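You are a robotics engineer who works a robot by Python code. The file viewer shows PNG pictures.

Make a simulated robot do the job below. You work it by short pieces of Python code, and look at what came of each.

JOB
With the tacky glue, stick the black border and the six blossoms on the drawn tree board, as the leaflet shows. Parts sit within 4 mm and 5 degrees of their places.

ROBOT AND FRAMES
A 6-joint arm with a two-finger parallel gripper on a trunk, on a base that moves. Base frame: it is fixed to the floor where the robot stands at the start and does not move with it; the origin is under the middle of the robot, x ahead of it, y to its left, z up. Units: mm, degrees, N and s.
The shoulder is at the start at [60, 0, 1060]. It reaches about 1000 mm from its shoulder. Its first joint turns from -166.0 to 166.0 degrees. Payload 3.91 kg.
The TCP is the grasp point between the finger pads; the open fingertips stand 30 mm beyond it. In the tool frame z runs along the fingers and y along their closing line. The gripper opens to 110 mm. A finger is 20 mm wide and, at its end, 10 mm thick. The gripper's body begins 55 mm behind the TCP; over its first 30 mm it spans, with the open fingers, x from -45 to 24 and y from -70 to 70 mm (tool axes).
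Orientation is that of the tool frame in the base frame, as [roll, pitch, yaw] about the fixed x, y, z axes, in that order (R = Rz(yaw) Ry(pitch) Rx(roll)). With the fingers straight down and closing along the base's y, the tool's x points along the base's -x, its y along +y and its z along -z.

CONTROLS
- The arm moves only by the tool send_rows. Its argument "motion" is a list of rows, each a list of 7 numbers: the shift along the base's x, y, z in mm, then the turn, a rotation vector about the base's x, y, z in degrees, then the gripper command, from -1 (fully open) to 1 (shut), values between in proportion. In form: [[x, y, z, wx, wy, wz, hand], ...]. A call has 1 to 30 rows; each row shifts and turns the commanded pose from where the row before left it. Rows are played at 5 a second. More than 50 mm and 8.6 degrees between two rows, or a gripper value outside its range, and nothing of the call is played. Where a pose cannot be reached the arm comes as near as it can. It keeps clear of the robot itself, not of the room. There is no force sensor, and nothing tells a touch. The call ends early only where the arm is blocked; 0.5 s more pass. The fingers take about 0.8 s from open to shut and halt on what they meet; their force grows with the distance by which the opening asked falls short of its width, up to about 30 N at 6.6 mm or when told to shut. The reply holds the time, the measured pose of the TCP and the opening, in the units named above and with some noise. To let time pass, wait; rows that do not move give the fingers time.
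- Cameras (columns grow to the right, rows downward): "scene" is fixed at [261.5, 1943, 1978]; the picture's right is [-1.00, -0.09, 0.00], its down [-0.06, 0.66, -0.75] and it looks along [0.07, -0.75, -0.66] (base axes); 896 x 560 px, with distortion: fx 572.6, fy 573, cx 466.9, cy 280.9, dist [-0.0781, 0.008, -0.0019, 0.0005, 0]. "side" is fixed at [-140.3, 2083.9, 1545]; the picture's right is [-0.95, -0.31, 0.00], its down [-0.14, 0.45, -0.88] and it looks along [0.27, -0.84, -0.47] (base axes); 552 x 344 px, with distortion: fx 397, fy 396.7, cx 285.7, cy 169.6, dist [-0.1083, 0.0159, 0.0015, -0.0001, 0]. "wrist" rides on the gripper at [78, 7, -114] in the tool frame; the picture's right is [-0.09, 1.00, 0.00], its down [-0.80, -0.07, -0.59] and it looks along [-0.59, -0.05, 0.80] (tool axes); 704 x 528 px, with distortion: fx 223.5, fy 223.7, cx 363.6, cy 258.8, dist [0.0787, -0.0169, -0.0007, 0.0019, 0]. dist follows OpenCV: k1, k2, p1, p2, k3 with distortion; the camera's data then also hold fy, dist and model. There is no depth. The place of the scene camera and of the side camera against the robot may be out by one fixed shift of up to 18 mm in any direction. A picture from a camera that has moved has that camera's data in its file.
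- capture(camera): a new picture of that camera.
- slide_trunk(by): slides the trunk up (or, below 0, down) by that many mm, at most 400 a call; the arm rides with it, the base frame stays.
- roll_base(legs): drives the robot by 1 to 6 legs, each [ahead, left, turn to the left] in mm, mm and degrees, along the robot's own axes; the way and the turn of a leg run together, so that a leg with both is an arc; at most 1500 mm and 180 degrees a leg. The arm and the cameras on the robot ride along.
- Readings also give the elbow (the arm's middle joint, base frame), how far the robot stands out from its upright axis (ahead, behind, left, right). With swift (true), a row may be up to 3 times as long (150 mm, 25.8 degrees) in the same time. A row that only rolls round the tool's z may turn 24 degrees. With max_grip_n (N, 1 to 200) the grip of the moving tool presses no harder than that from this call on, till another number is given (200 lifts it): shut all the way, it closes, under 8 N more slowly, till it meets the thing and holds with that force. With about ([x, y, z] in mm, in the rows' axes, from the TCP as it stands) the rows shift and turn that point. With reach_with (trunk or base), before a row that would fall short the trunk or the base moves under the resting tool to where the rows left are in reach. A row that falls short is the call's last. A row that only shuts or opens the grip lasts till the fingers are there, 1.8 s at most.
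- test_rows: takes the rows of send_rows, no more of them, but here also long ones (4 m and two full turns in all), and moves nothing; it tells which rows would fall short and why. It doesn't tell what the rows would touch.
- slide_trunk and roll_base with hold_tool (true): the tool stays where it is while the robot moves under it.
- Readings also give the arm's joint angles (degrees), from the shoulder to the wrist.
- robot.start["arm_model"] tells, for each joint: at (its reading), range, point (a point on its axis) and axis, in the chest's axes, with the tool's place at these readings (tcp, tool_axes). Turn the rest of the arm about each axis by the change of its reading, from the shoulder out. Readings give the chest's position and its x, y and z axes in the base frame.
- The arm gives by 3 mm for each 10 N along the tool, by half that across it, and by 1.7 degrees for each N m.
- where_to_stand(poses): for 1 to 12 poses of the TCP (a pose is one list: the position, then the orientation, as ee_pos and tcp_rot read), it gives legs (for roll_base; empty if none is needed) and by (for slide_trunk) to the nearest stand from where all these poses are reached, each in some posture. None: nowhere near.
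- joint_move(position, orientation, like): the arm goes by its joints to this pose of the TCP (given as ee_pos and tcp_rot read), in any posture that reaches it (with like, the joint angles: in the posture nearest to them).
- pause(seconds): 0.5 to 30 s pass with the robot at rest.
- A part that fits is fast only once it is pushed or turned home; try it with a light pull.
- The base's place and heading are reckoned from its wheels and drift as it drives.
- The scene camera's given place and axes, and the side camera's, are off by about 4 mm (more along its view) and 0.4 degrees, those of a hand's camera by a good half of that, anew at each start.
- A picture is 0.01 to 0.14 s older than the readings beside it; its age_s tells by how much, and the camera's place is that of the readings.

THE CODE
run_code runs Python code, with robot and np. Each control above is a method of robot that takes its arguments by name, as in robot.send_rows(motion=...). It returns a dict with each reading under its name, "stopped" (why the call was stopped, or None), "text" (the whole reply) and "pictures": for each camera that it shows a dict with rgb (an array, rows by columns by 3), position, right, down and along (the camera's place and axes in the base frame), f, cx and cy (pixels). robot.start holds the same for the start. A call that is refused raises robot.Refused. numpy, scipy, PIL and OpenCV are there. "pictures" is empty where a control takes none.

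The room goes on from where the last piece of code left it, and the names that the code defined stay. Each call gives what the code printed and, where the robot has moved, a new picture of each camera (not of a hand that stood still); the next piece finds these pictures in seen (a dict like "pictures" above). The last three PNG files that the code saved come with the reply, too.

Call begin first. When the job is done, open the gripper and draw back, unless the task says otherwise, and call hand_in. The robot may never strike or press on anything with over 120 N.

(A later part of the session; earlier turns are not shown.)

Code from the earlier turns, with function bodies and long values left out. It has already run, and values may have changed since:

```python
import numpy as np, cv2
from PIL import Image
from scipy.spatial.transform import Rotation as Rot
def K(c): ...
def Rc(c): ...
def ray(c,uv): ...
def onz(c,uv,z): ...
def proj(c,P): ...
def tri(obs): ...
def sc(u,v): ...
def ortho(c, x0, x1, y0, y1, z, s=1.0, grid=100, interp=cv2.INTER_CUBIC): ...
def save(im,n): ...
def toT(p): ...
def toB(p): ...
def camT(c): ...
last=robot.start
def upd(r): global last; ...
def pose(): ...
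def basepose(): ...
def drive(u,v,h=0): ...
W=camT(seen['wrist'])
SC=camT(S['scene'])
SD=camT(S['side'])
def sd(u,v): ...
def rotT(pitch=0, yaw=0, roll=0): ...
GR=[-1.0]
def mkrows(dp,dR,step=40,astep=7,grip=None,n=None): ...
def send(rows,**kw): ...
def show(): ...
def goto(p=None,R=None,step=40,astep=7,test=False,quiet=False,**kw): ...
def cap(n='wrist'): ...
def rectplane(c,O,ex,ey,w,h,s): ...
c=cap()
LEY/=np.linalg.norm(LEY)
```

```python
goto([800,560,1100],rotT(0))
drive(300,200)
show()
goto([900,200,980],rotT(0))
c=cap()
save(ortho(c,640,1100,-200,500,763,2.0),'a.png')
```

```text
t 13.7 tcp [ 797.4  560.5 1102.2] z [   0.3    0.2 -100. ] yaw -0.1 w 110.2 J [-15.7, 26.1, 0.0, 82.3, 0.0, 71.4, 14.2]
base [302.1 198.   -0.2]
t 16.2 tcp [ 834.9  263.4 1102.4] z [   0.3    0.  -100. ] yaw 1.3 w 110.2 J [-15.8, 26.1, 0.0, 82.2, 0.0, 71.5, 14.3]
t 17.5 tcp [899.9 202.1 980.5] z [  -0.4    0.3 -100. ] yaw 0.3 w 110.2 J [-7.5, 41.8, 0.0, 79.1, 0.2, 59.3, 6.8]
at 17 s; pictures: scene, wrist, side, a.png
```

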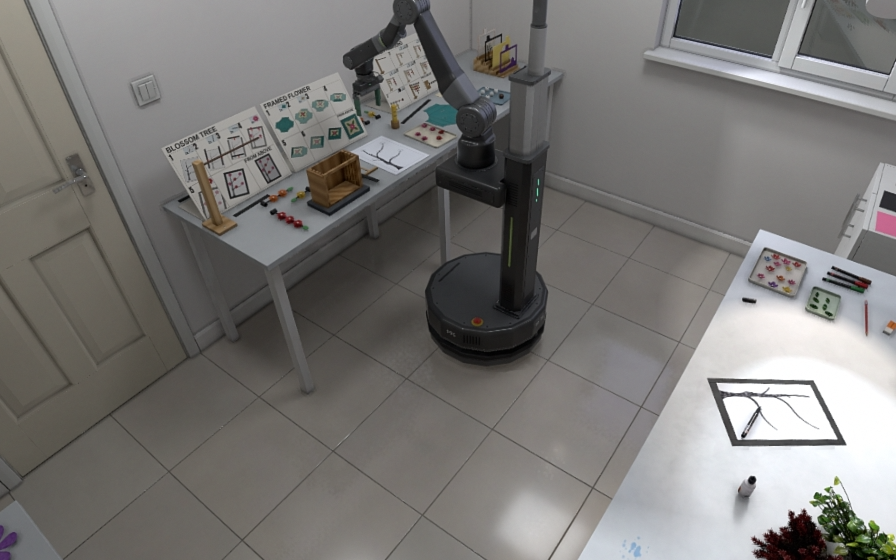

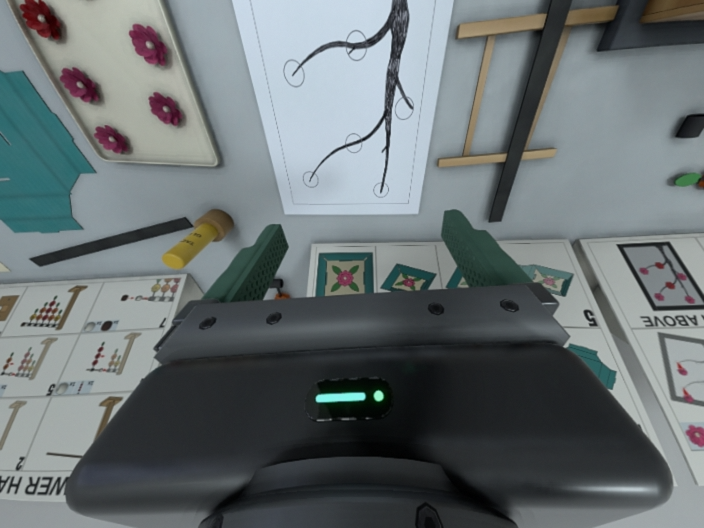

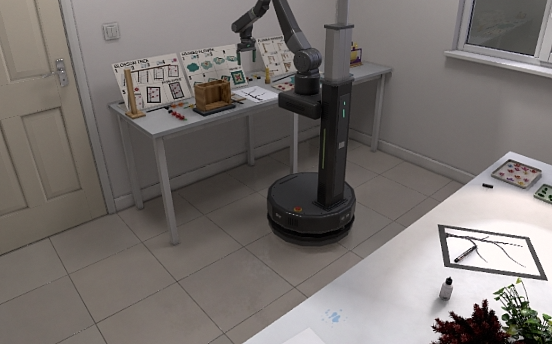

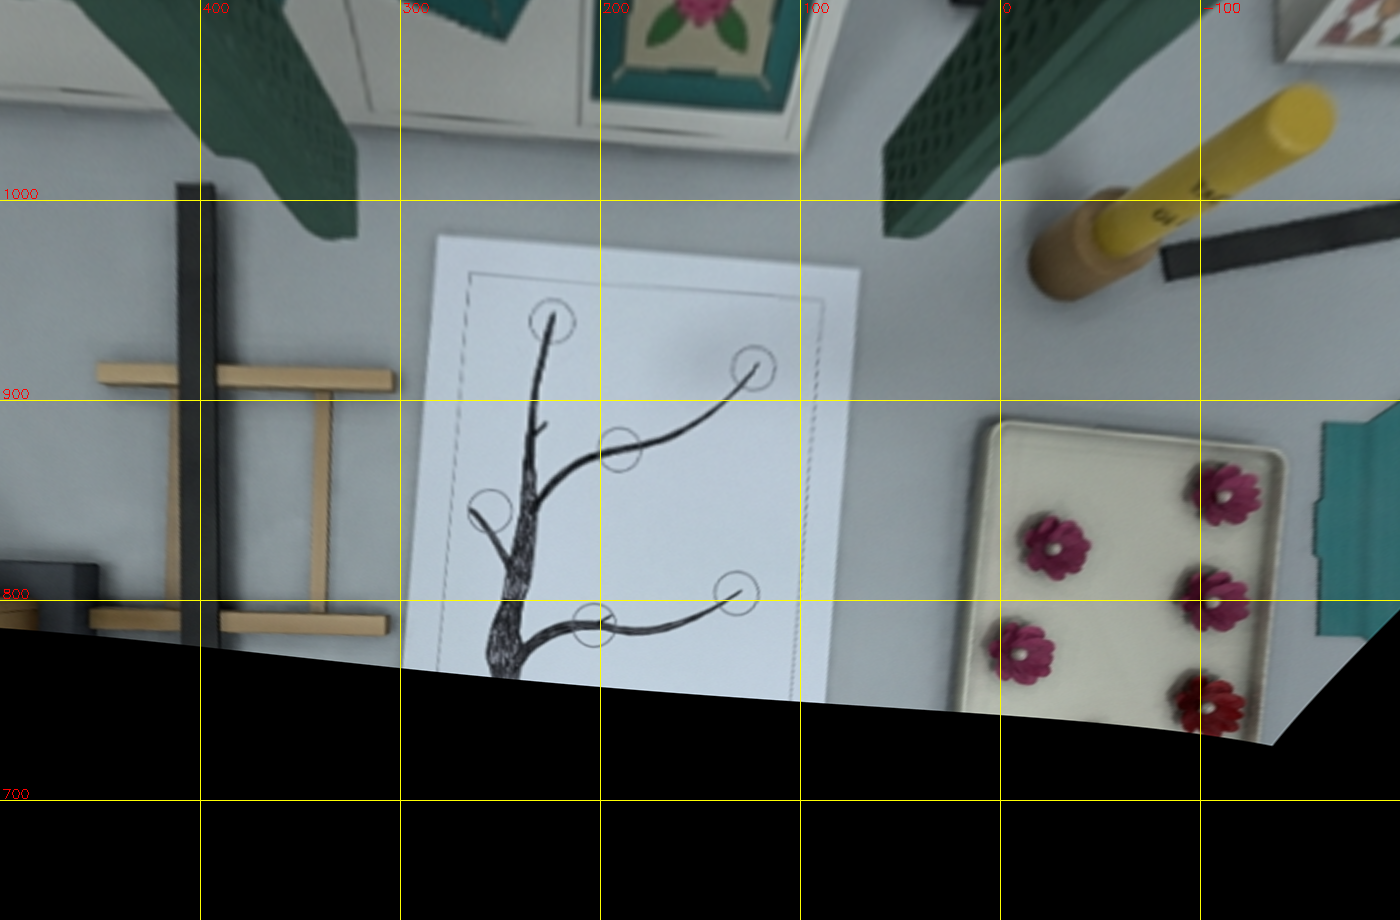

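```python
def snap():
    upd(robot.pause(seconds=0.5))
    c=cap(); c['tp'],c['tR']=pose(); c['w']=last['width']; return c
views=[]
for p,pit,yaw in [([800,200,960],0,0),([850,190,880],0,0),([780,200,860],0,0),([820,200,920],0,60),([830,190,900],0,90),([830,190,920],0,-45),([830,190,900],0,-90),([800,190,880],-15,0)]:
    goto(p,rotT(pit,yaw),quiet=True); views.append(snap()); show()
ims=[ortho(c,660,1010,40,330,763,1.4,grid=50) for c in views]
save(np.vstack([np.hstack(ims[:4]),np.hstack(ims[4:])]),'a.png')
```

```text
t 19.1 tcp [801.5 197.2 958.3] z [   0.3   -0.4 -100. ] yaw -0.2 w 110.2 J [-8.9, 34.2, 0.0, 98.2, -0.4, 47.5, 9.1]
t 20.6 tcp [849.2 190.9 881.6] z [   0.3    0.2 -100. ] yaw -0.1 w 110.2 J [-7.1, 46.8, 0.0, 91.8, -0.1, 41.1, 7.1]
t 21.9 tcp [777.5 199.2 861.6] z [   0.     0.2 -100. ] yaw -0.1 w 110.2 J [-9.3, 44.6, 0.0, 104.4, -0.1, 30.9, 9.3]
t 24.7 tcp [819.4 199.1 919. ] z [  -0.2   -0.3 -100. ] yaw 60.1 w 110.2 J [-8.7, 40.5, 0.0, 96.2, -0.3, 43.4, -51.5]
t 26.6 tcp [831.1 189.5 898.7] z [   0.3    0.3 -100. ] yaw 90.0 w 110.2 J [-7.0, 43.5, 0.0, 94.8, 0.5, 41.5, -83.5]
t 31.4 tcp [830.3 190.8 921.4] z [  -0.1    0.4 -100. ] yaw -44.9 w 110.2 J [-7.2, 41.1, 0.0, 94.1, 0.2, 44.9, 51.7]
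t 33.9 tcp [830.4 189.3 900.1] z [  -0.9   -0.2 -100. ] yaw -89.9 w 110.2 J [-7.2, 43.5, 0.0, 94.2, -0.1, 42.6, 96.9]
t 37.4 tcp [800.5 191.1 878.3] z [-25.9   1.2 -96.6] yaw -0.1 w 110.2 J [-6.7, 48.3, 0.0, 90.4, 2.5, 56.1, 4.7]
at 37 s; pictures: scene, wrist, side, a.png
```

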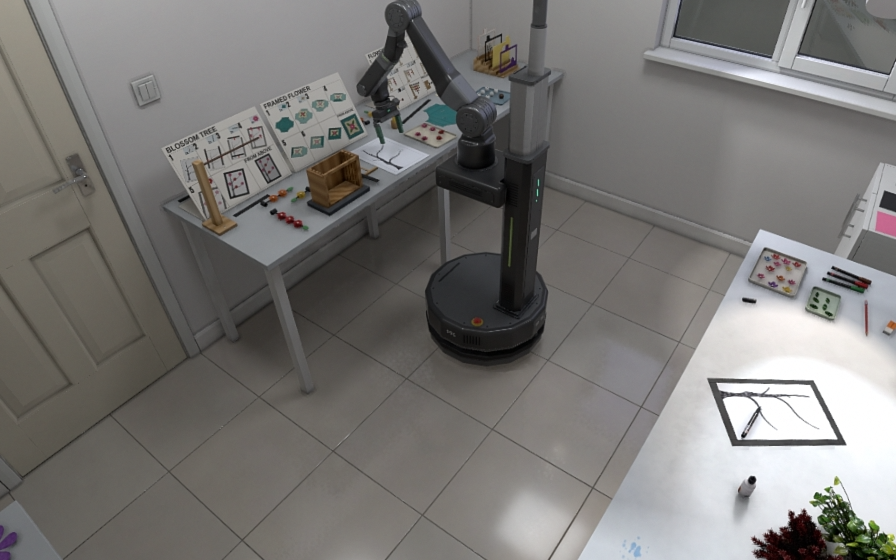

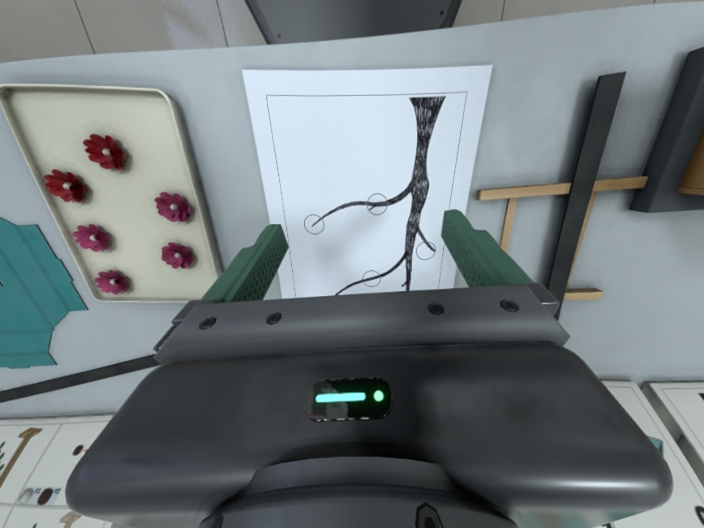

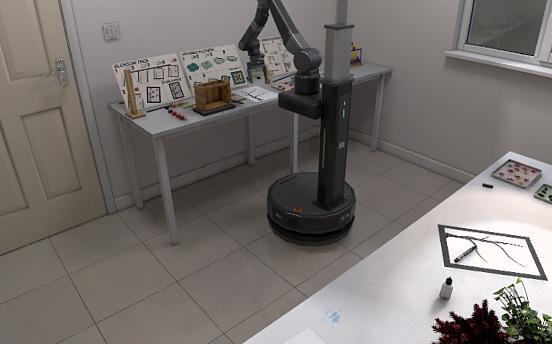

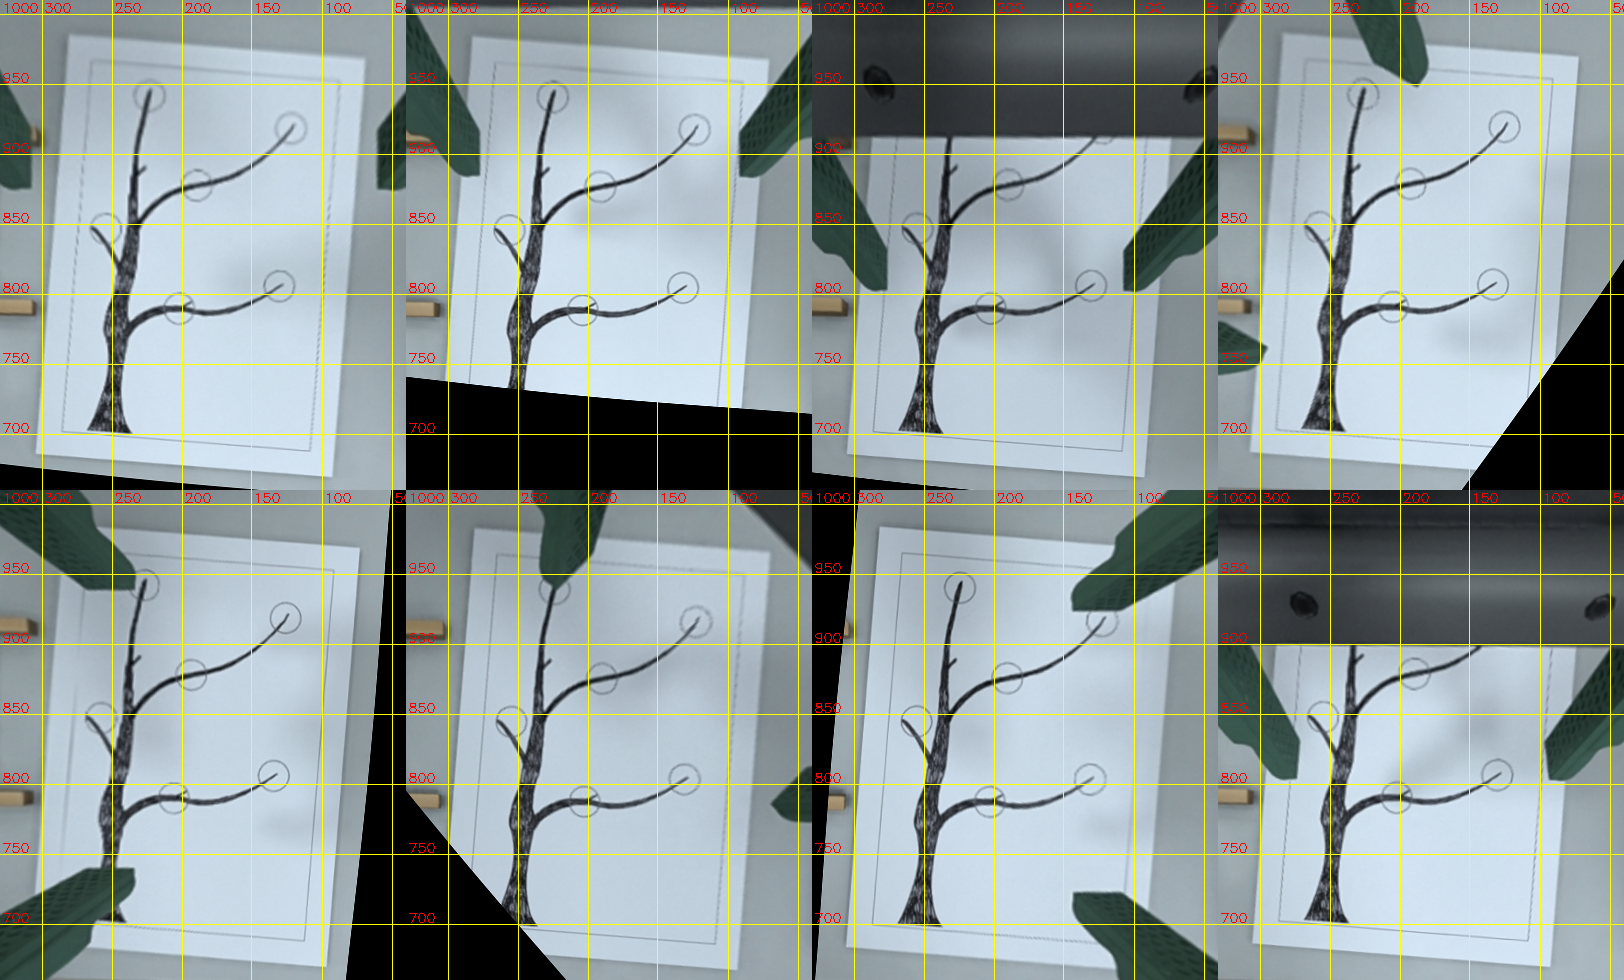

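```python
from scipy.optimize import least_squares, minimize
from scipy.ndimage import map_coordinates, gaussian_filter
def gray(c):
    if 'g' not in c: c['g']=c['rgb'].astype(float).mean(2)
    return c['g']
def samp(c,P,ch=None):
    uv=proj(c,P); g=gray(c) if ch is None else ch
    return map_coordinates(g,[uv[:,1],uv[:,0]],order=1,cval=np.nan)
# mask of the open gripper
GM=np.zeros((528,704),np.uint8)
cv2.fillPoly(GM,[np.array([(0,528),(60,490),(150,355),(195,298),(240,245),(270,218),(292,222),(292,250),(272,292),(455,283),(437,240),(440,205),(465,205),(492,230),(540,280),(575,340),(680,480),(704,528)])],1)
def free(c,P):
    uv=proj(c,P); ok=(uv[:,0]>2)&(uv[:,0]<701)&(uv[:,1]>2)&(uv[:,1]<525)
    u=np.clip(uv[:,0],0,703).astype(int);v=np.clip(uv[:,1],0,527).astype(int)
    return ok&(GM[v,u]==0)
def ringfit(c,p0,z,r=11.0,srch=4):
    a=np.linspace(0,2*np.pi,72,endpoint=False); e=np.c_[np.cos(a),np.sin(a),0*a]
    P0=np.r_[p0[:2],z]
    if free(c,P0+e*(r+3)).mean()<0.9: return None
    def sc_(d):
        P=P0+np.r_[d[0],d[1],0]
        v=0.5*(samp(c,P+e*(r+1.8))+samp(c,P+e*(r-1.8)))-samp(c,P+e*r)
        return -np.nanmean(np.clip(v,-10,45))
    best=min([(sc_((i,j)),i,j) for i in np.arange(-srch,srch+.1,.5) for j in np.arange(-srch,srch+.1,.5)])
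    o=minimize(sc_,best[1:],method='Nelder-Mead',options=dict(initial_simplex=np.array(best[1:])+np.array([[0,0],[.3,0],[0,.3]]),xatol=.02,fatol=.01))
    return P0+np.r_[o.x,0]
def edgefit(c,A,B,z,kind='edge',srch=4,n=30,ch=None,minc=0.3):
    A=np.r_[A[:2],z];B=np.r_[B[:2],z]; t=(B-A)/np.linalg.norm(B-A); nrm=np.array([-t[1],t[0],0])
    s=np.arange(-srch-3,srch+3.01,0.1); pts=[]
    for f in np.linspace(0,1,n):
        P=A+(B-A)*f
        if not free(c,np.array([P+nrm*(srch+2),P-nrm*(srch+2)])).all(): continue
        v=np.mean([samp(c,P+t*k+s[:,None]*nrm,ch) for k in (-2,-1,0,1,2)],0)
        if np.isnan(v).any(): continue
        v=gaussian_filter(v,5)
        if kind=='line': g=np.gradient(np.gradient(v))
        elif kind=='up': g=np.gradient(v)
        elif kind=='down': g=-np.gradient(v)
        else: g=np.abs(np.gradient(v))
        g[:30]=-1e9;g[-30:]=-1e9
        pts.append(P+nrm*s[np.argmax(g)])
    pts=np.array(pts)
    if len(pts)<n*minc: return None
    for it in range(4):
        m=pts.mean(0);d=np.linalg.svd(pts-m)[2][0]; res=np.abs(np.cross(pts-m,d)[:,2])
        k=res<max(0.25,2.5*np.median(res)); pts=pts[k]
    m=pts.mean(0);d=np.linalg.svd(pts-m)[2][0]
    if d@t<0:d=-d
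    return m,d,pts
def isect(l1,l2):
    t=np.linalg.solve(np.c_[l1[1][:2],-l2[1][:2]],(l2[0]-l1[0])[:2]); return l1[0]+l1[1]*t[0]
C0=np.array([[940,224],[917,123],[876,190],[845,255],[805,132],[789,203]],float)
IC=np.array([[965,265],[951,88],[688,108],[702,285]],float)  # inner corners TL,TR,BR,BL
def feats(c,z,C0,IC):
    f={}
    for i,p in enumerate(C0):
        q=ringfit(c,p,z)
        if q is not None: f[i]=q
    for i in range(4):
        P=IC[i][:2]; a=IC[(i+1)%4][:2]-P; b=IC[i-1][:2]-P; a/=np.linalg.norm(a); b/=np.linalg.norm(b)
        l1=edgefit(c,P+a*7,P+a*60,z,'line',minc=.7); l2=edgefit(c,P+b*7,P+b*60,z,'line',minc=.7)
        if l1 and l2 and i!=3: f[6+i]=isect(l1,l2)
    return f
OBS=[]
for k,c in enumerate(views):
    f=feats(c,763,C0,IC); print(k,{i:tuple(np.round(p[:2],1).tolist()) for i,p in f.items()})
    for i,p in f.items(): OBS.append((k,i,proj(c,p)[0]))
    print('   cam in tool',(c['position']-c['tp'])@c['tR'], np.round(Rot.from_matrix(c['tR'].T@Rc(c)).as_euler('xyz',degrees=True),2).tolist())
```

```text
0 {0: (942.0, 223.7), 1: (918.7, 122.4), 2: (877.9, 189.8), 3: (846.7, 254.6), 4: (805.8, 130.8), 5: (789.8, 202.3), 6: (967.7, 265.1), 7: (952.1, 87.7), 8: (688.2, 109.0)}
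   cam in tool [  76.6    6.9 -115.2] [-36.34, -0.08, 95.03]
1 {0: (941.0, 225.4), 1: (917.5, 124.1), 2: (876.8, 191.6), 3: (845.8, 256.5), 4: (804.7, 132.4), 5: (788.6, 204.3)}
   cam in tool [  78.1    8.1 -114.1] [-36.47, -0.1, 95.1]
2 {2: (878.2, 190.1), 3: (847.0, 255.0), 5: (789.9, 202.7), 8: (688.1, 108.9)}
   cam in tool [  77.3    6.3 -113.5] [-36.41, -0.21, 95.1]
3 {0: (942.9, 226.6), 1: (919.8, 125.6), 2: (878.9, 192.8), 3: (847.9, 257.5), 4: (807.0, 133.9), 5: (791.1, 205.4), 7: (953.9, 91.1)}
   cam in tool [  75.8    5.8 -112.9] [-36.5, 0.0, 95.0]
4 {1: (918.9, 126.2), 2: (878.3, 193.6), 3: (847.3, 258.1), 4: (806.1, 134.7), 5: (790.2, 206.1), 7: (953.1, 91.8), 8: (687.7, 104.9)}
   cam in tool [  76.9    6.9 -113.6] [-36.48, 0.04, 95.17]
5 {1: (916.0, 123.2), 2: (875.5, 190.3), 3: (844.7, 255.0), 4: (803.6, 131.4), 5: (787.6, 202.9), 7: (950.2, 88.6), 8: (686.0, 109.5)}
   cam in tool [  76.9    7.4 -113. ] [-36.44, -0.11, 95.02]
6 {0: (940.5, 224.6), 2: (875.9, 190.8), 3: (844.9, 255.6), 4: (803.5, 131.6), 5: (787.6, 203.4), 6: (965.5, 265.9)}
   cam in tool [  77.7    9.1 -114.8] [-36.54, 0.07, 95.1]
7 {2: (879.2, 190.0), 3: (848.0, 255.2), 4: (806.6, 130.8), 5: (790.5, 202.8), 8: (688.2, 108.8)}
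   cam in tool [  77.4    5.3 -116. ] [-36.52, -0.17, 95.09]
at 37 s; pictures: none, as the robot has not moved
```

```python
for i in range(6):
    r=robot.capture(camera='wrist'); c=camT(r['pictures']['wrist'])
    print(toT(r['ee_pos']) if 'ee_pos' in r else None, r.get('tcp_rot'), c['position'],np.round(c['along'],4).tolist(), r.get('joint angles'))
print(r['text'])
def corr(c,x):
    d=dict(c); R=Rc(c); R2=R@Rot.from_rotvec(x[3:6],degrees=True).as_matrix()
    d['position']=c['position']+R@x[:3]; d['right'],d['down'],d['along']=R2.T; return d
ids=sorted(set(o[1] for o in OBS)); P0=np.vstack([C0,IC])
def resid(x,sp=0.4,sr=0.08):
    he=x[:6];z=x[6];pts=x[7:27].reshape(10,2);pv=x[27:].reshape(-1,6)
    cs=[corr(c,he+pv[k]) for k,c in enumerate(views)]
    r=[(proj(cs[k],np.r_[pts[i],z])[0]-uv)/0.25 for k,i,uv in OBS]
    return np.r_[np.concatenate(r),he[:3]/2.5,he[3:]/0.3,(pv[:,:3]/sp).ravel(),(pv[:,3:]/sr).ravel(),(pts-P0).ravel()/100]
x0=np.r_[np.zeros(6),763,P0.ravel(),np.zeros(6*len(views))]
o=least_squares(resid,x0,loss='soft_l1')
np.set_printoptions(precision=2,suppress=True)
print(o.x[:7],o.cost); print(o.x[7:27].reshape(10,2)); print(o.x[27:].reshape(-1,6))
print(np.sqrt(np.diag(np.linalg.inv(o.jac.T@o.jac)))[:9])
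```

```text
None None [ 755.8  194.9 1010.4] [0.3643, -0.0447, -0.9302] None
None None [ 755.8  194.9 1010.4] [0.3643, -0.0447, -0.9302] None
None None [ 755.8  194.9 1010.4] [0.3643, -0.0447, -0.9302] None
None None [ 755.8  194.9 1010.4] [0.3643, -0.0447, -0.9302] None
None None [ 755.8  194.9 1010.4] [0.3643, -0.0447, -0.9302] None
None None [ 755.8  194.9 1010.4] [0.3643, -0.0447, -0.9302] None
taken
[  2.69  -0.71   1.12   0.04  -0.12  -0.45 765.16] 76.145279722373
[[939.29 226.35]
 [916.81 126.37]
 [876.24 192.57]
 [845.19 256.26]
 [805.45 133.94]
 [789.19 204.49]
 [963.75 267.04]
 [950.69  92.46]
 [688.96 110.9 ]
 [702.   285.  ]]
[[ 0.39  0.12 -0.06  0.02  0.11 -0.01]
 [-0.54  0.42  0.27 -0.1  -0.04 -0.02]
 [-0.05  0.58 -0.51 -0.03 -0.01 -0.01]
 [-0.05 -0.38 -0.1   0.05  0.    0.04]
 [ 0.2  -0.31  0.58 -0.01 -0.18  0.06]
 [ 0.37  0.24 -0.28 -0.05  0.09 -0.01]
 [-0.43 -0.25  0.01  0.05 -0.03 -0.04]
 [ 0.03 -0.26  0.17  0.06  0.01 -0.02]]
[0.89 1.33 1.8  0.13 0.23 0.31 2.52 0.95 0.88]
at 37 s; pictures: none, as the robot has not moved
```

```python
r=resid(o.x)[:2*len(OBS)].reshape(-1,2)*0.25
for k in range(len(views)): print(k,[(i,np.round(r[j],2).tolist()) for j,(kk,i,uv) in enumerate(OBS) if kk==k])
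HE=o.x[:6].copy(); ZB=o.x[6]
OC=np.array([[984,282],[968,72],[671,94],[687,303]],float)
ICn=o.x[7:27].reshape(10,2)[6:]
for k,c in enumerate(views):
    cc=corr(c,HE+o.x[27:].reshape(-1,6)[k]); out=[]
    for i in range(4):
        A,B=OC[i],OC[(i+1)%4]; l=edgefit(cc,A+(B-A)*.05,A+(B-A)*.95,ZB,'edge',srch=5)
        A,B=ICn[i],ICn[(i+1)%4]; l2=edgefit(cc,A+(B-A)*.05,A+(B-A)*.95,ZB,'line',srch=4)
        out.append((l,l2))
    def dist(a,b): return None if a is None or b is None else round(abs(np.cross(a[0]-b[0],b[1])[2]),2)
    print(k,'border',[dist(*q) for q in out],'outer',dist(out[0][0],out[2][0]),dist(out[1][0],out[3][0]),'inner',dist(out[0][1],out[2][1]),dist(out[1][1],out[3][1]),'ang',[None if q[1] is None else round(np.degrees(np.arctan2(q[1][1][1],q[1][1][0]))%90-90,2) for q in out])
```

```text
0 [(0, [-0.01, 0.06]), (1, [0.14, -0.18]), (2, [0.09, 0.02]), (3, [-0.06, 0.25]), (4, [0.21, 0.0]), (5, [0.13, 0.14]), (6, [-0.2, -0.15]), (7, [0.37, 0.1]), (8, [-0.4, -0.11])]
1 [(0, [0.04, 0.1]), (1, [0.13, -0.08]), (2, [-0.03, 0.07]), (3, [-0.08, 0.06]), (4, [0.06, -0.03]), (5, [-0.25, 0.01])]
2 [(2, [0.13, -0.06]), (3, [0.0, 0.25]), (5, [0.05, 0.09]), (8, [-0.13, -0.04])]
3 [(0, [-0.01, 0.11]), (1, [0.06, -0.11]), (2, [-0.09, 0.08]), (3, [-0.06, 0.14]), (4, [-0.18, -0.1]), (5, [0.06, -0.04]), (7, [0.2, -0.14])]
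4 [(1, [-0.1, -0.05]), (2, [0.12, -0.09]), (3, [0.43, 0.22]), (4, [0.08, -0.67]), (5, [0.48, -0.06]), (7, [-0.03, -0.08]), (8, [-2.17, 10.6])]
5 [(1, [0.07, 0.17]), (2, [0.09, 0.1]), (3, [-0.03, -0.05]), (4, [0.08, -0.14]), (5, [0.01, -0.08]), (7, [0.06, 0.09]), (8, [-0.1, 0.09])]
6 [(0, [-0.12, 0.03]), (2, [-0.01, 0.11]), (3, [-0.22, -0.03]), (4, [0.14, -0.09]), (5, [0.06, -0.05]), (6, [0.04, -0.04])]
7 [(2, [0.03, -0.16]), (3, [-0.14, -0.02]), (4, [0.28, -0.07]), (5, [0.04, 0.06]), (8, [-0.11, 0.04])]
0 border [np.float64(16.68), np.float64(17.11), np.float64(17.05), np.float64(17.19)] outer 296.29 210.11 inner 262.57 175.79 ang [np.float64(-4.46), np.float64(-4.29), np.float64(-4.17), np.float64(-4.1)]
1 border [np.float64(17.44), np.float64(17.09), None, np.float64(17.1)] outer None 209.54 inner None 175.35 ang [np.float64(-3.95), np.float64(-4.29), None, np.float64(-4.32)]
2 border [None, np.float64(17.21), np.float64(17.1), np.float64(17.17)] outer None 210.39 inner None 175.92 ang [None, np.float64(-4.18), np.float64(-4.21), np.float64(-4.31)]
3 border [np.float64(17.25), np.float64(17.05), np.float64(16.96), np.float64(17.11)] outer 296.26 208.9 inner 262.04 174.69 ang [np.float64(-4.17), np.float64(-4.28), np.float64(-4.32), np.float64(-4.15)]
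4 border [np.float64(17.23), np.float64(16.98), np.float64(16.83), np.float64(16.54)] outer 294.97 208.09 inner 260.91 174.57 ang [np.float64(-4.37), np.float64(-4.45), np.float64(-4.56), np.float64(-4.61)]
5 border [np.float64(17.03), np.float64(17.12), np.float64(17.09), np.float64(17.2)] outer 295.97 209.78 inner 261.86 175.49 ang [np.float64(-4.1), np.float64(-4.02), np.float64(-4.3), np.float64(-4.22)]
6 border [np.float64(17.05), np.float64(17.36), np.float64(17.96), np.float64(17.26)] outer 296.9 209.78 inner 261.56 175.18 ang [np.float64(-4.43), np.float64(-4.15), np.float64(-5.44), np.float64(-4.29)]
7 border [None, np.float64(17.16), np.float64(17.11), np.float64(17.25)] outer None 210.36 inner None 175.91 ang [None, np.float64(-4.0), np.float64(-4.25), np.float64(-4.16)]
at 37 s; pictures: none, as the robot has not moved
```

```python
OBS=[q for q in OBS if not(q[0]==4 and q[1]==8)]
o=least_squares(resid,o.x,loss='soft_l1'); print(o.x[:7],o.cost); print(o.x[7:27].reshape(10,2))
HE=o.x[:6].copy(); ZB=o.x[6]; PTS=o.x[7:27].reshape(10,2).copy()
CT=[]; CR=[]
for c in views:
    CT.append((c['position']-c['tp'])@c['tR']); CR.append(c['tR'].T@Rc(c))
def rawcap(): return camT(robot.capture(camera='wrist')['pictures']['wrist'])
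for i in range(20):
    upd(robot.pause(seconds=0.5)); c=rawcap(); p,R=pose(); CT.append((c['position']-p)@R); CR.append(R.T@Rc(c))
CTm=np.mean(CT,0); CRm=Rot.from_matrix(np.array(CR)).mean().as_matrix(); print(CTm,np.std(CT,0),CRm)
def snap(wait=0):
    if wait: upd(robot.pause(seconds=wait))
    c=rawcap(); R=Rc(c)@CRm.T; p=c['position']-R@CTm
    d=corr(c,HE); d['raw']=c; d['tp']=p; d['tR']=R; d['w']=last['width']; return d
def pose():
    c=rawcap(); R=Rc(c)@CRm.T; return c['position']-R@CTm,R
goto([800,100,930],rotT(0))
goto([850,-30,880],rotT(35))
g1=snap(0.5)
def crop(c,box,s=4): 
    x0,y0,x1,y1=box; return np.array(Image.fromarray(c['rgb'][y0:y1,x0:x1]).resize(((x1-x0)*s,(y1-y0)*s),Image.BICUBIC).rotate(180))
save(crop(g1,(200,0,520,300),4),'a.png')
```

```text
[  0.95  -1.     0.81   0.     0.22  -0.21 765.  ] 13.056304562309435
[[939.35 226.37]
 [916.51 126.24]
 [876.   192.56]
 [845.04 256.39]
 [805.07 133.93]
 [788.88 204.57]
 [964.03 267.19]
 [950.32  92.37]
 [688.87 111.61]
 [702.   285.  ]]
[  77.26    5.25 -115.47] [0.38 1.25 1.  ] [[-0.09 -0.8  -0.59]
 [ 1.   -0.07 -0.05]
 [-0.   -0.59  0.8 ]]
t 49.1 tcp [798.5  102.56 928.81] z [  -0.7   -0.3 -100. ] yaw -0.0 w 110.2 J [3.8, 38.3, 0.0, 97.5, -0.2, 44.6, -3.9]
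t 50.9 tcp [849.11 -32.66 879.65] z [ 57.6  -0.1 -81.7] yaw -0.3 w 110.2 J [27.7, 46.7, 0.0, 92.4, 61.2, 18.0, -83.2]
at 51 s; pictures: scene, wrist, side, a.png
```

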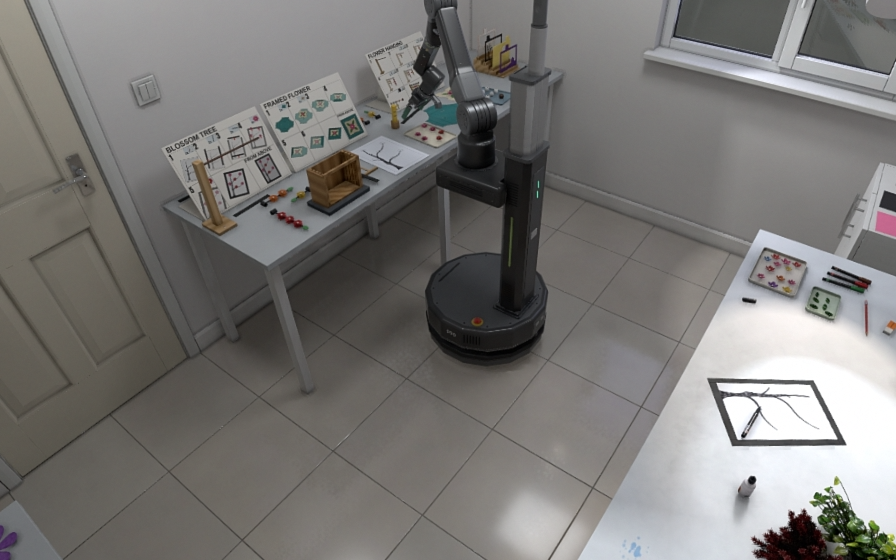

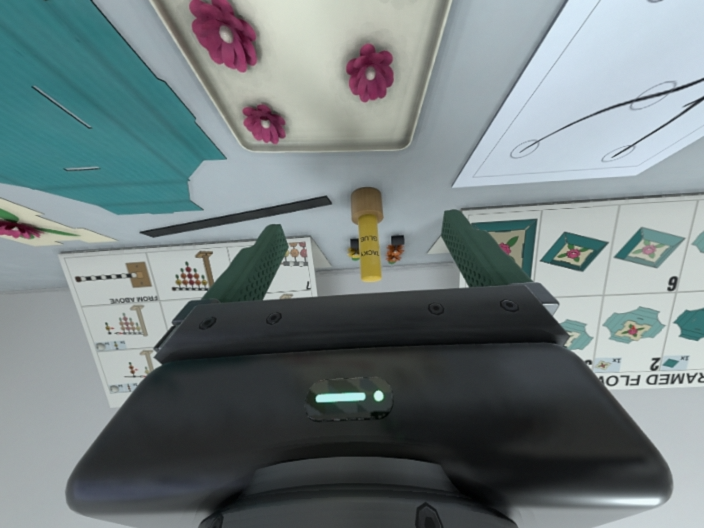

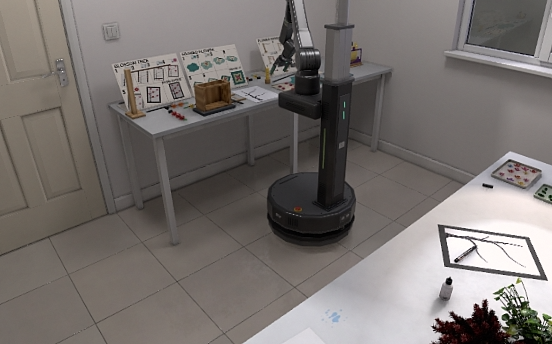

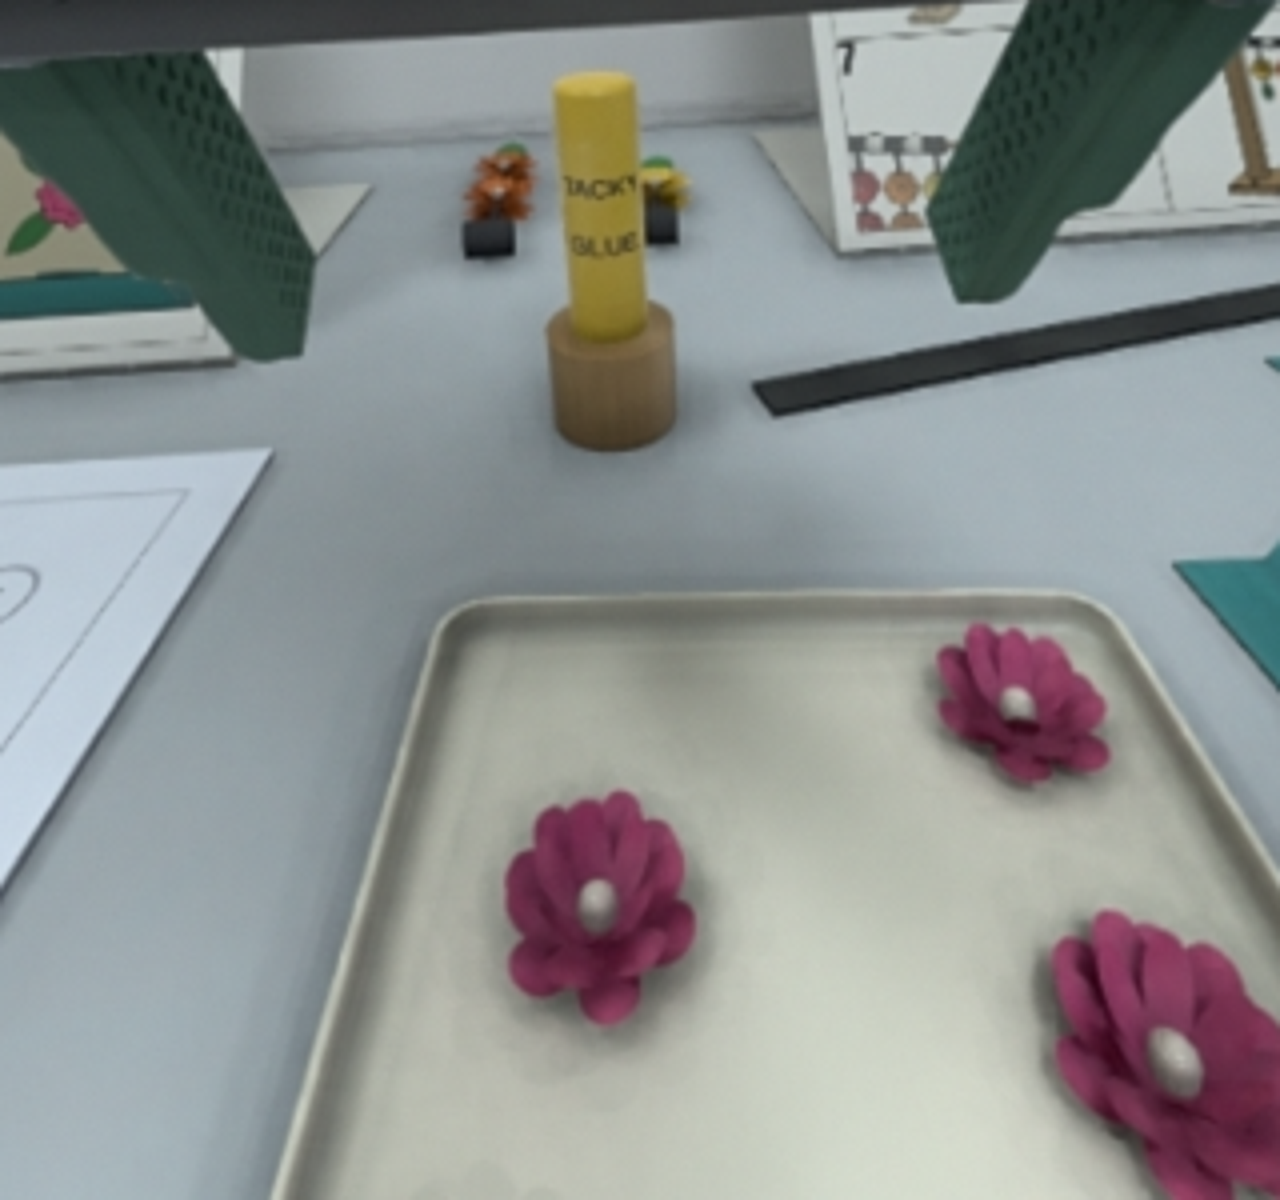

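```python
CTm=np.array([77.5,7.0,-114.0])
def grip(g,**kw):
    GR[0]=g; r=send([[0,0,0,0,0,0,g]],**kw); print('width',last['width']); return r
def mv(dp,n=None,step=40,**kw): return send(mkrows(np.array(dp,float),np.eye(3),step=step,n=n),**kw)
goto([760,55,860],rotT(0))
grip(1,max_grip_n=20)
for d in [(0,0,0),(0,0,0),(0,0,0),(1,0,0),(1,0,0),(0,1,0),(0,1,0),(0,0,-1),(0,0,-1),(0,0,-1),(0,0,1),(0,0,1),(-1,0,0),(-1,0,0),(0,-1,0),(0,-1,0)]:
    mv(d); p,R=pose(); print(d,p,toT(last['ee_pos'])-p,R[:2,2]*57.3,last['clock'])
```

```text
t 53.2 tcp [762.9   56.9  861.81] z [   0.8   -0.  -100. ] yaw 0.2 w 110.2 J [10.4, 45.1, 0.0, 103.0, 0.3, 31.4, -11.1]
width 0.0
(0, 0, 0) [762.76  57.23 861.19] [ 0.03 -0.53  0.11] [0.02 0.3 ] 57.6
(0, 0, 0) [762.76  57.22 861.19] [ 0.08 -0.61  0.11] [0.02 0.3 ] 57.9
(0, 0, 0) [762.75  57.22 861.18] [ 0.04 -0.52  0.12] [0.01 0.3 ] 58.2
(1, 0, 0) [762.78  56.32 861.43] [ 0.01  1.18 -2.83] [0.12 0.23] 58.6
(1, 0, 0) [764.44  56.12 861.12] [-0.24  1.75 -0.62] [0.04 0.26] 59.2
(0, 1, 0) [765.29  56.46 861.68] [-0.81  1.92 -0.88] [0.   0.21] 59.6
(0, 1, 0) [765.13  56.88 860.87] [0.24 1.55 0.73] [-0.01  0.14] 60.1
(0, 0, -1) [766.1   57.99 859.52] [-1.04  0.97 -0.32] [0.1  0.19] 60.6
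(0, 0, -1) [764.96  58.18 858.75] [0.67 0.4  0.85] [0.06 0.3 ] 61.3
(0, 0, -1) [765.91  57.78 858.73] [-1.43  0.6   0.07] [0.04 0.26] 61.7
(0, 0, 1) [766.18  58.28 858.92] [-0.41  0.27 -0.22] [0.04 0.25] 62.4
(0, 0, 1) [764.71  58.85 861.22] [ 0.24  0.5  -1.62] [0.1  0.12] 62.9
(-1, 0, 0) [764.48  58.85 861.42] [ 0.16  0.43 -1.62] [0.1  0.12] 63.4
(-1, 0, 0) [762.05  59.66 860.45] [ 1.94 -0.64  0.45] [0.06 0.25] 63.8
(0, -1, 0) [764.83  57.   860.47] [-0.78  1.12  0.03] [0.07 0.27] 64.3
(0, -1, 0) [764.95  55.73 860.65] [-1.4   0.48 -0.75] [0.05 0.13] 64.9
at 65 s; pictures: scene, wrist, side
```

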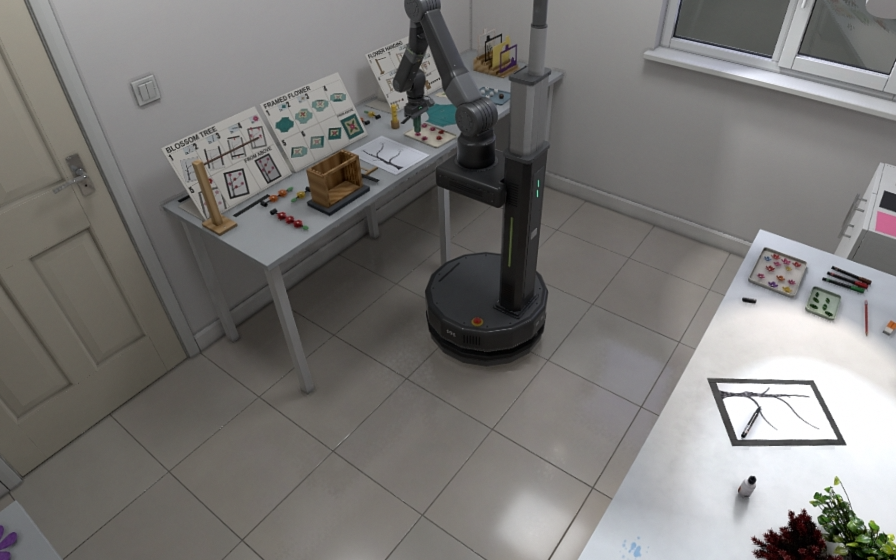

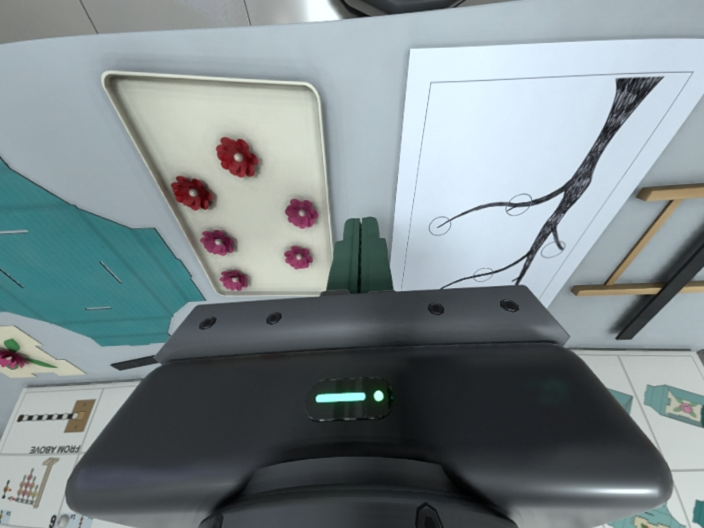

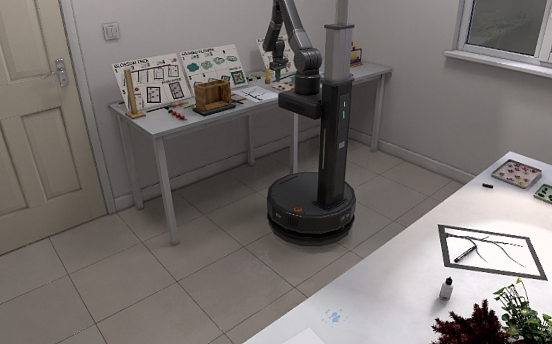

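```python
cum=np.zeros(3)
for d in [(0,0,0),(1,0,0),(1,0,0),(0,1,0),(0,1,0),(0,0,-1),(0,0,-1),(0,0,1),(0,0,1),(-1,0,0),(-1,0,0),(0,-1,0),(0,-1,0)]:
    mv(d); cum+=d; c=snap(0.5)
    q=ringfit(c,PTS[4],ZB); q2=ringfit(c,PTS[5],ZB); e=(q[:2]-PTS[4]+q2[:2]-PTS[5])/2
    print(cum,'read-cmd',c['tp']-cum,'img err',e,'img-based - cmd',c['tp'][:2]-e-cum[:2],'ee-cmd',toT(last['ee_pos'])-cum)
```

```text
Traceback (most recent call last):
  File "code16", line 4, in <module>
    q=ringfit(c,PTS[4],ZB); q2=ringfit(c,PTS[5],ZB); e=(q[:2]-PTS[4]+q2[:2]-PTS[5])/2
                                                        ~^^^^
TypeError: 'NoneType' object is not subscriptable
at 66 s; pictures: scene, wrist, side
```

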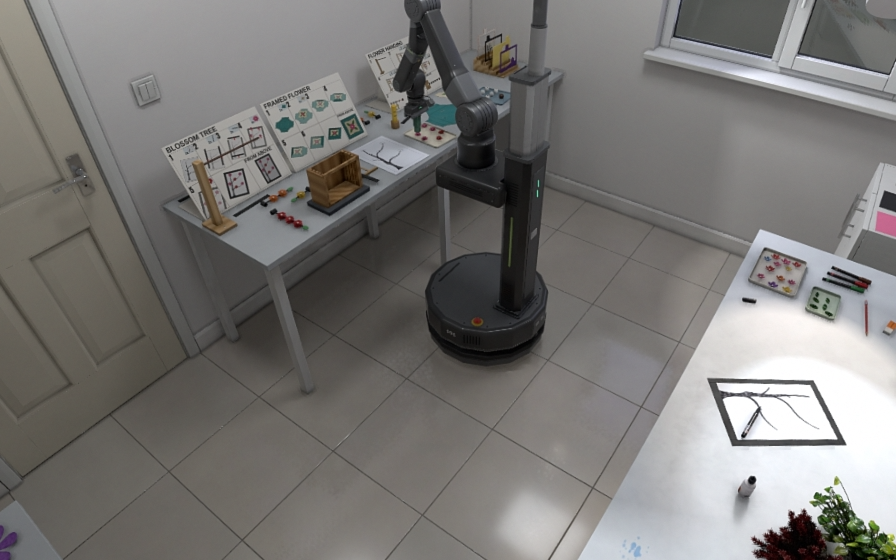

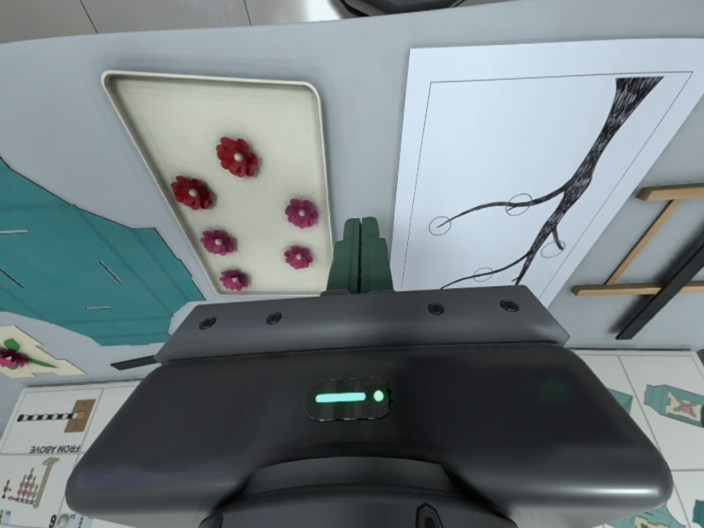

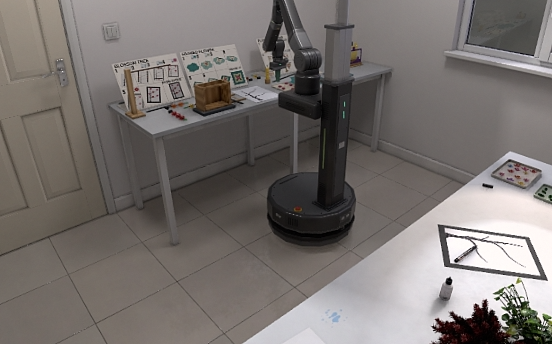

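```python
def toolcam(c):
    d=dict(c); d['position']=(c['position']-c['tp'])@c['tR']
    for k in ['right','down','along']: d[k]=c[k]@c['tR']
    return d
TC=toolcam(snap())
def gmask(w):
    M=np.zeros((528,704),np.uint8)
    cv2.fillPoly(M,[np.array([(0,528),(60,490),(150,355),(185,298),(530,280),(575,340),(680,480),(704,528)])],1)
    for s in (-1,1):
        P=[(x,s*y,z) for x in (-12,12) for y,z in [(w/2-1.5,32),(w/2+12,32),(w/2+17,5),(w/2+22,-55),(w/2-1.5,-55)]]
        cv2.fillConvexPoly(M,cv2.convexHull(proj(TC,P).astype(np.int32)),1)
    return M
def free(c,P):
    if 'mask' not in c: c['mask']=gmask(c['w'])
    uv=proj(c,P); ok=(uv[:,0]>2)&(uv[:,0]<701)&(uv[:,1]>2)&(uv[:,1]<525)
    u=np.clip(uv[:,0],0,703).astype(int);v=np.clip(uv[:,1],0,527).astype(int)
    return ok&(c['mask'][v,u]==0)
cum=np.zeros(3)
for d in [(0,0,0),(1,0,0),(1,0,0),(0,1,0),(0,1,0),(0,0,-1),(0,0,-1),(0,0,1),(0,0,1),(-1,0,0),(-1,0,0),(0,-1,0),(0,-1,0)]:
    mv(d); cum+=d; c=snap(0.5)
    q=ringfit(c,PTS[4],ZB); q2=ringfit(c,PTS[5],ZB); e=(q[:2]-PTS[4]+q2[:2]-PTS[5])/2
    print(cum,'read-cmd',c['tp']-cum,'img err',e,'img-based - cmd',c['tp'][:2]-e-cum[:2],'ee-cmd',toT(last['ee_pos'])-cum)
def fingerov(c,w,box,s=8):
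    im=np.array(Image.fromarray(c['rgb'][box[1]:box[3],box[0]:box[2]]).resize(((box[2]-box[0])*s,(box[3]-box[1])*s),Image.BICUBIC))
    for sg in (-1,1):
        for y in (w/2,w/2+10):
            for x in (-10,10):
                for z in (30,0):
                    u,v=proj(TC,[x,sg*y,z])[0]; cv2.circle(im,(int((u+.5-box[0])*s),int((v+.5-box[1])*s)),3,(255,0,0) if x>0 else (255,255,0),-1)
    return im
save(np.vstack([fingerov(c,0,(240,195,490,275),6),fingerov(views[1],110,(240,195,490,275),6)]),'a.png')
```

```text
[0. 0. 0.] read-cmd [765.01  55.86 860.67] img err [ 0.1  -0.16] img-based - cmd [764.91  56.02] ee-cmd [763.63  56.26 859.9 ]
[1. 0. 0.] read-cmd [764.01  55.86 860.67] img err [ 0.1  -0.18] img-based - cmd [763.91  56.04] ee-cmd [762.63  56.26 859.9 ]
[2. 0. 0.] read-cmd [761.56  56.97 859.68] img err [-1.64  0.43] img-based - cmd [763.2   56.54] ee-cmd [761.08  57.79 858.6 ]
[2. 1. 0.] read-cmd [761.47  55.91 859.68] img err [-1.72  0.37] img-based - cmd [763.19  55.54] ee-cmd [761.08  56.79 858.6 ]
[2. 2. 0.] read-cmd [762.48  56.33 859.48] img err [-1.59  0.47] img-based - cmd [764.07  55.86] ee-cmd [762.37  55.96 860.1 ]
[ 2.  2. -1.] read-cmd [762.48  56.33 860.48] img err [-1.64  0.46] img-based - cmd [764.12  55.87] ee-cmd [762.37  55.96 861.1 ]
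[ 2.  2. -2.] read-cmd [762.47  54.55 861.09] img err [-0.39 -0.67] img-based - cmd [762.86  55.22] ee-cmd [762.05  56.71 860.5 ]
[ 2.  2. -1.] read-cmd [763.    55.91 859.49] img err [-0.65 -0.35] img-based - cmd [763.65  56.25] ee-cmd [761.77  56.19 860.3 ]
[2. 2. 0.] read-cmd [763.9   56.18 861.35] img err [ 0.46 -0.29] img-based - cmd [763.44  56.46] ee-cmd [762.11  57.2  861.  ]
[1. 2. 0.] read-cmd [762.44  55.53 859.33] img err [-1.59 -0.71] img-based - cmd [764.04  56.24] ee-cmd [762.95  56.3  861.5 ]
[0. 2. 0.] read-cmd [763.45  55.54 859.43] img err [-1.56 -0.68] img-based - cmd [765.    56.22] ee-cmd [763.95  56.3  861.5 ]
[0. 1. 0.] read-cmd [762.16  57.14 858.84] img err [-1.6   0.62] img-based - cmd [763.76  56.52] ee-cmd [762.12  56.46 859.3 ]
[0. 0. 0.] read-cmd [763.8   56.47 859.75] img err [-0.22  1.  ] img-based - cmd [764.02  55.47] ee-cmd [763.5   55.49 859.2 ]
at 78 s; pictures: scene, wrist, side, a.png
```

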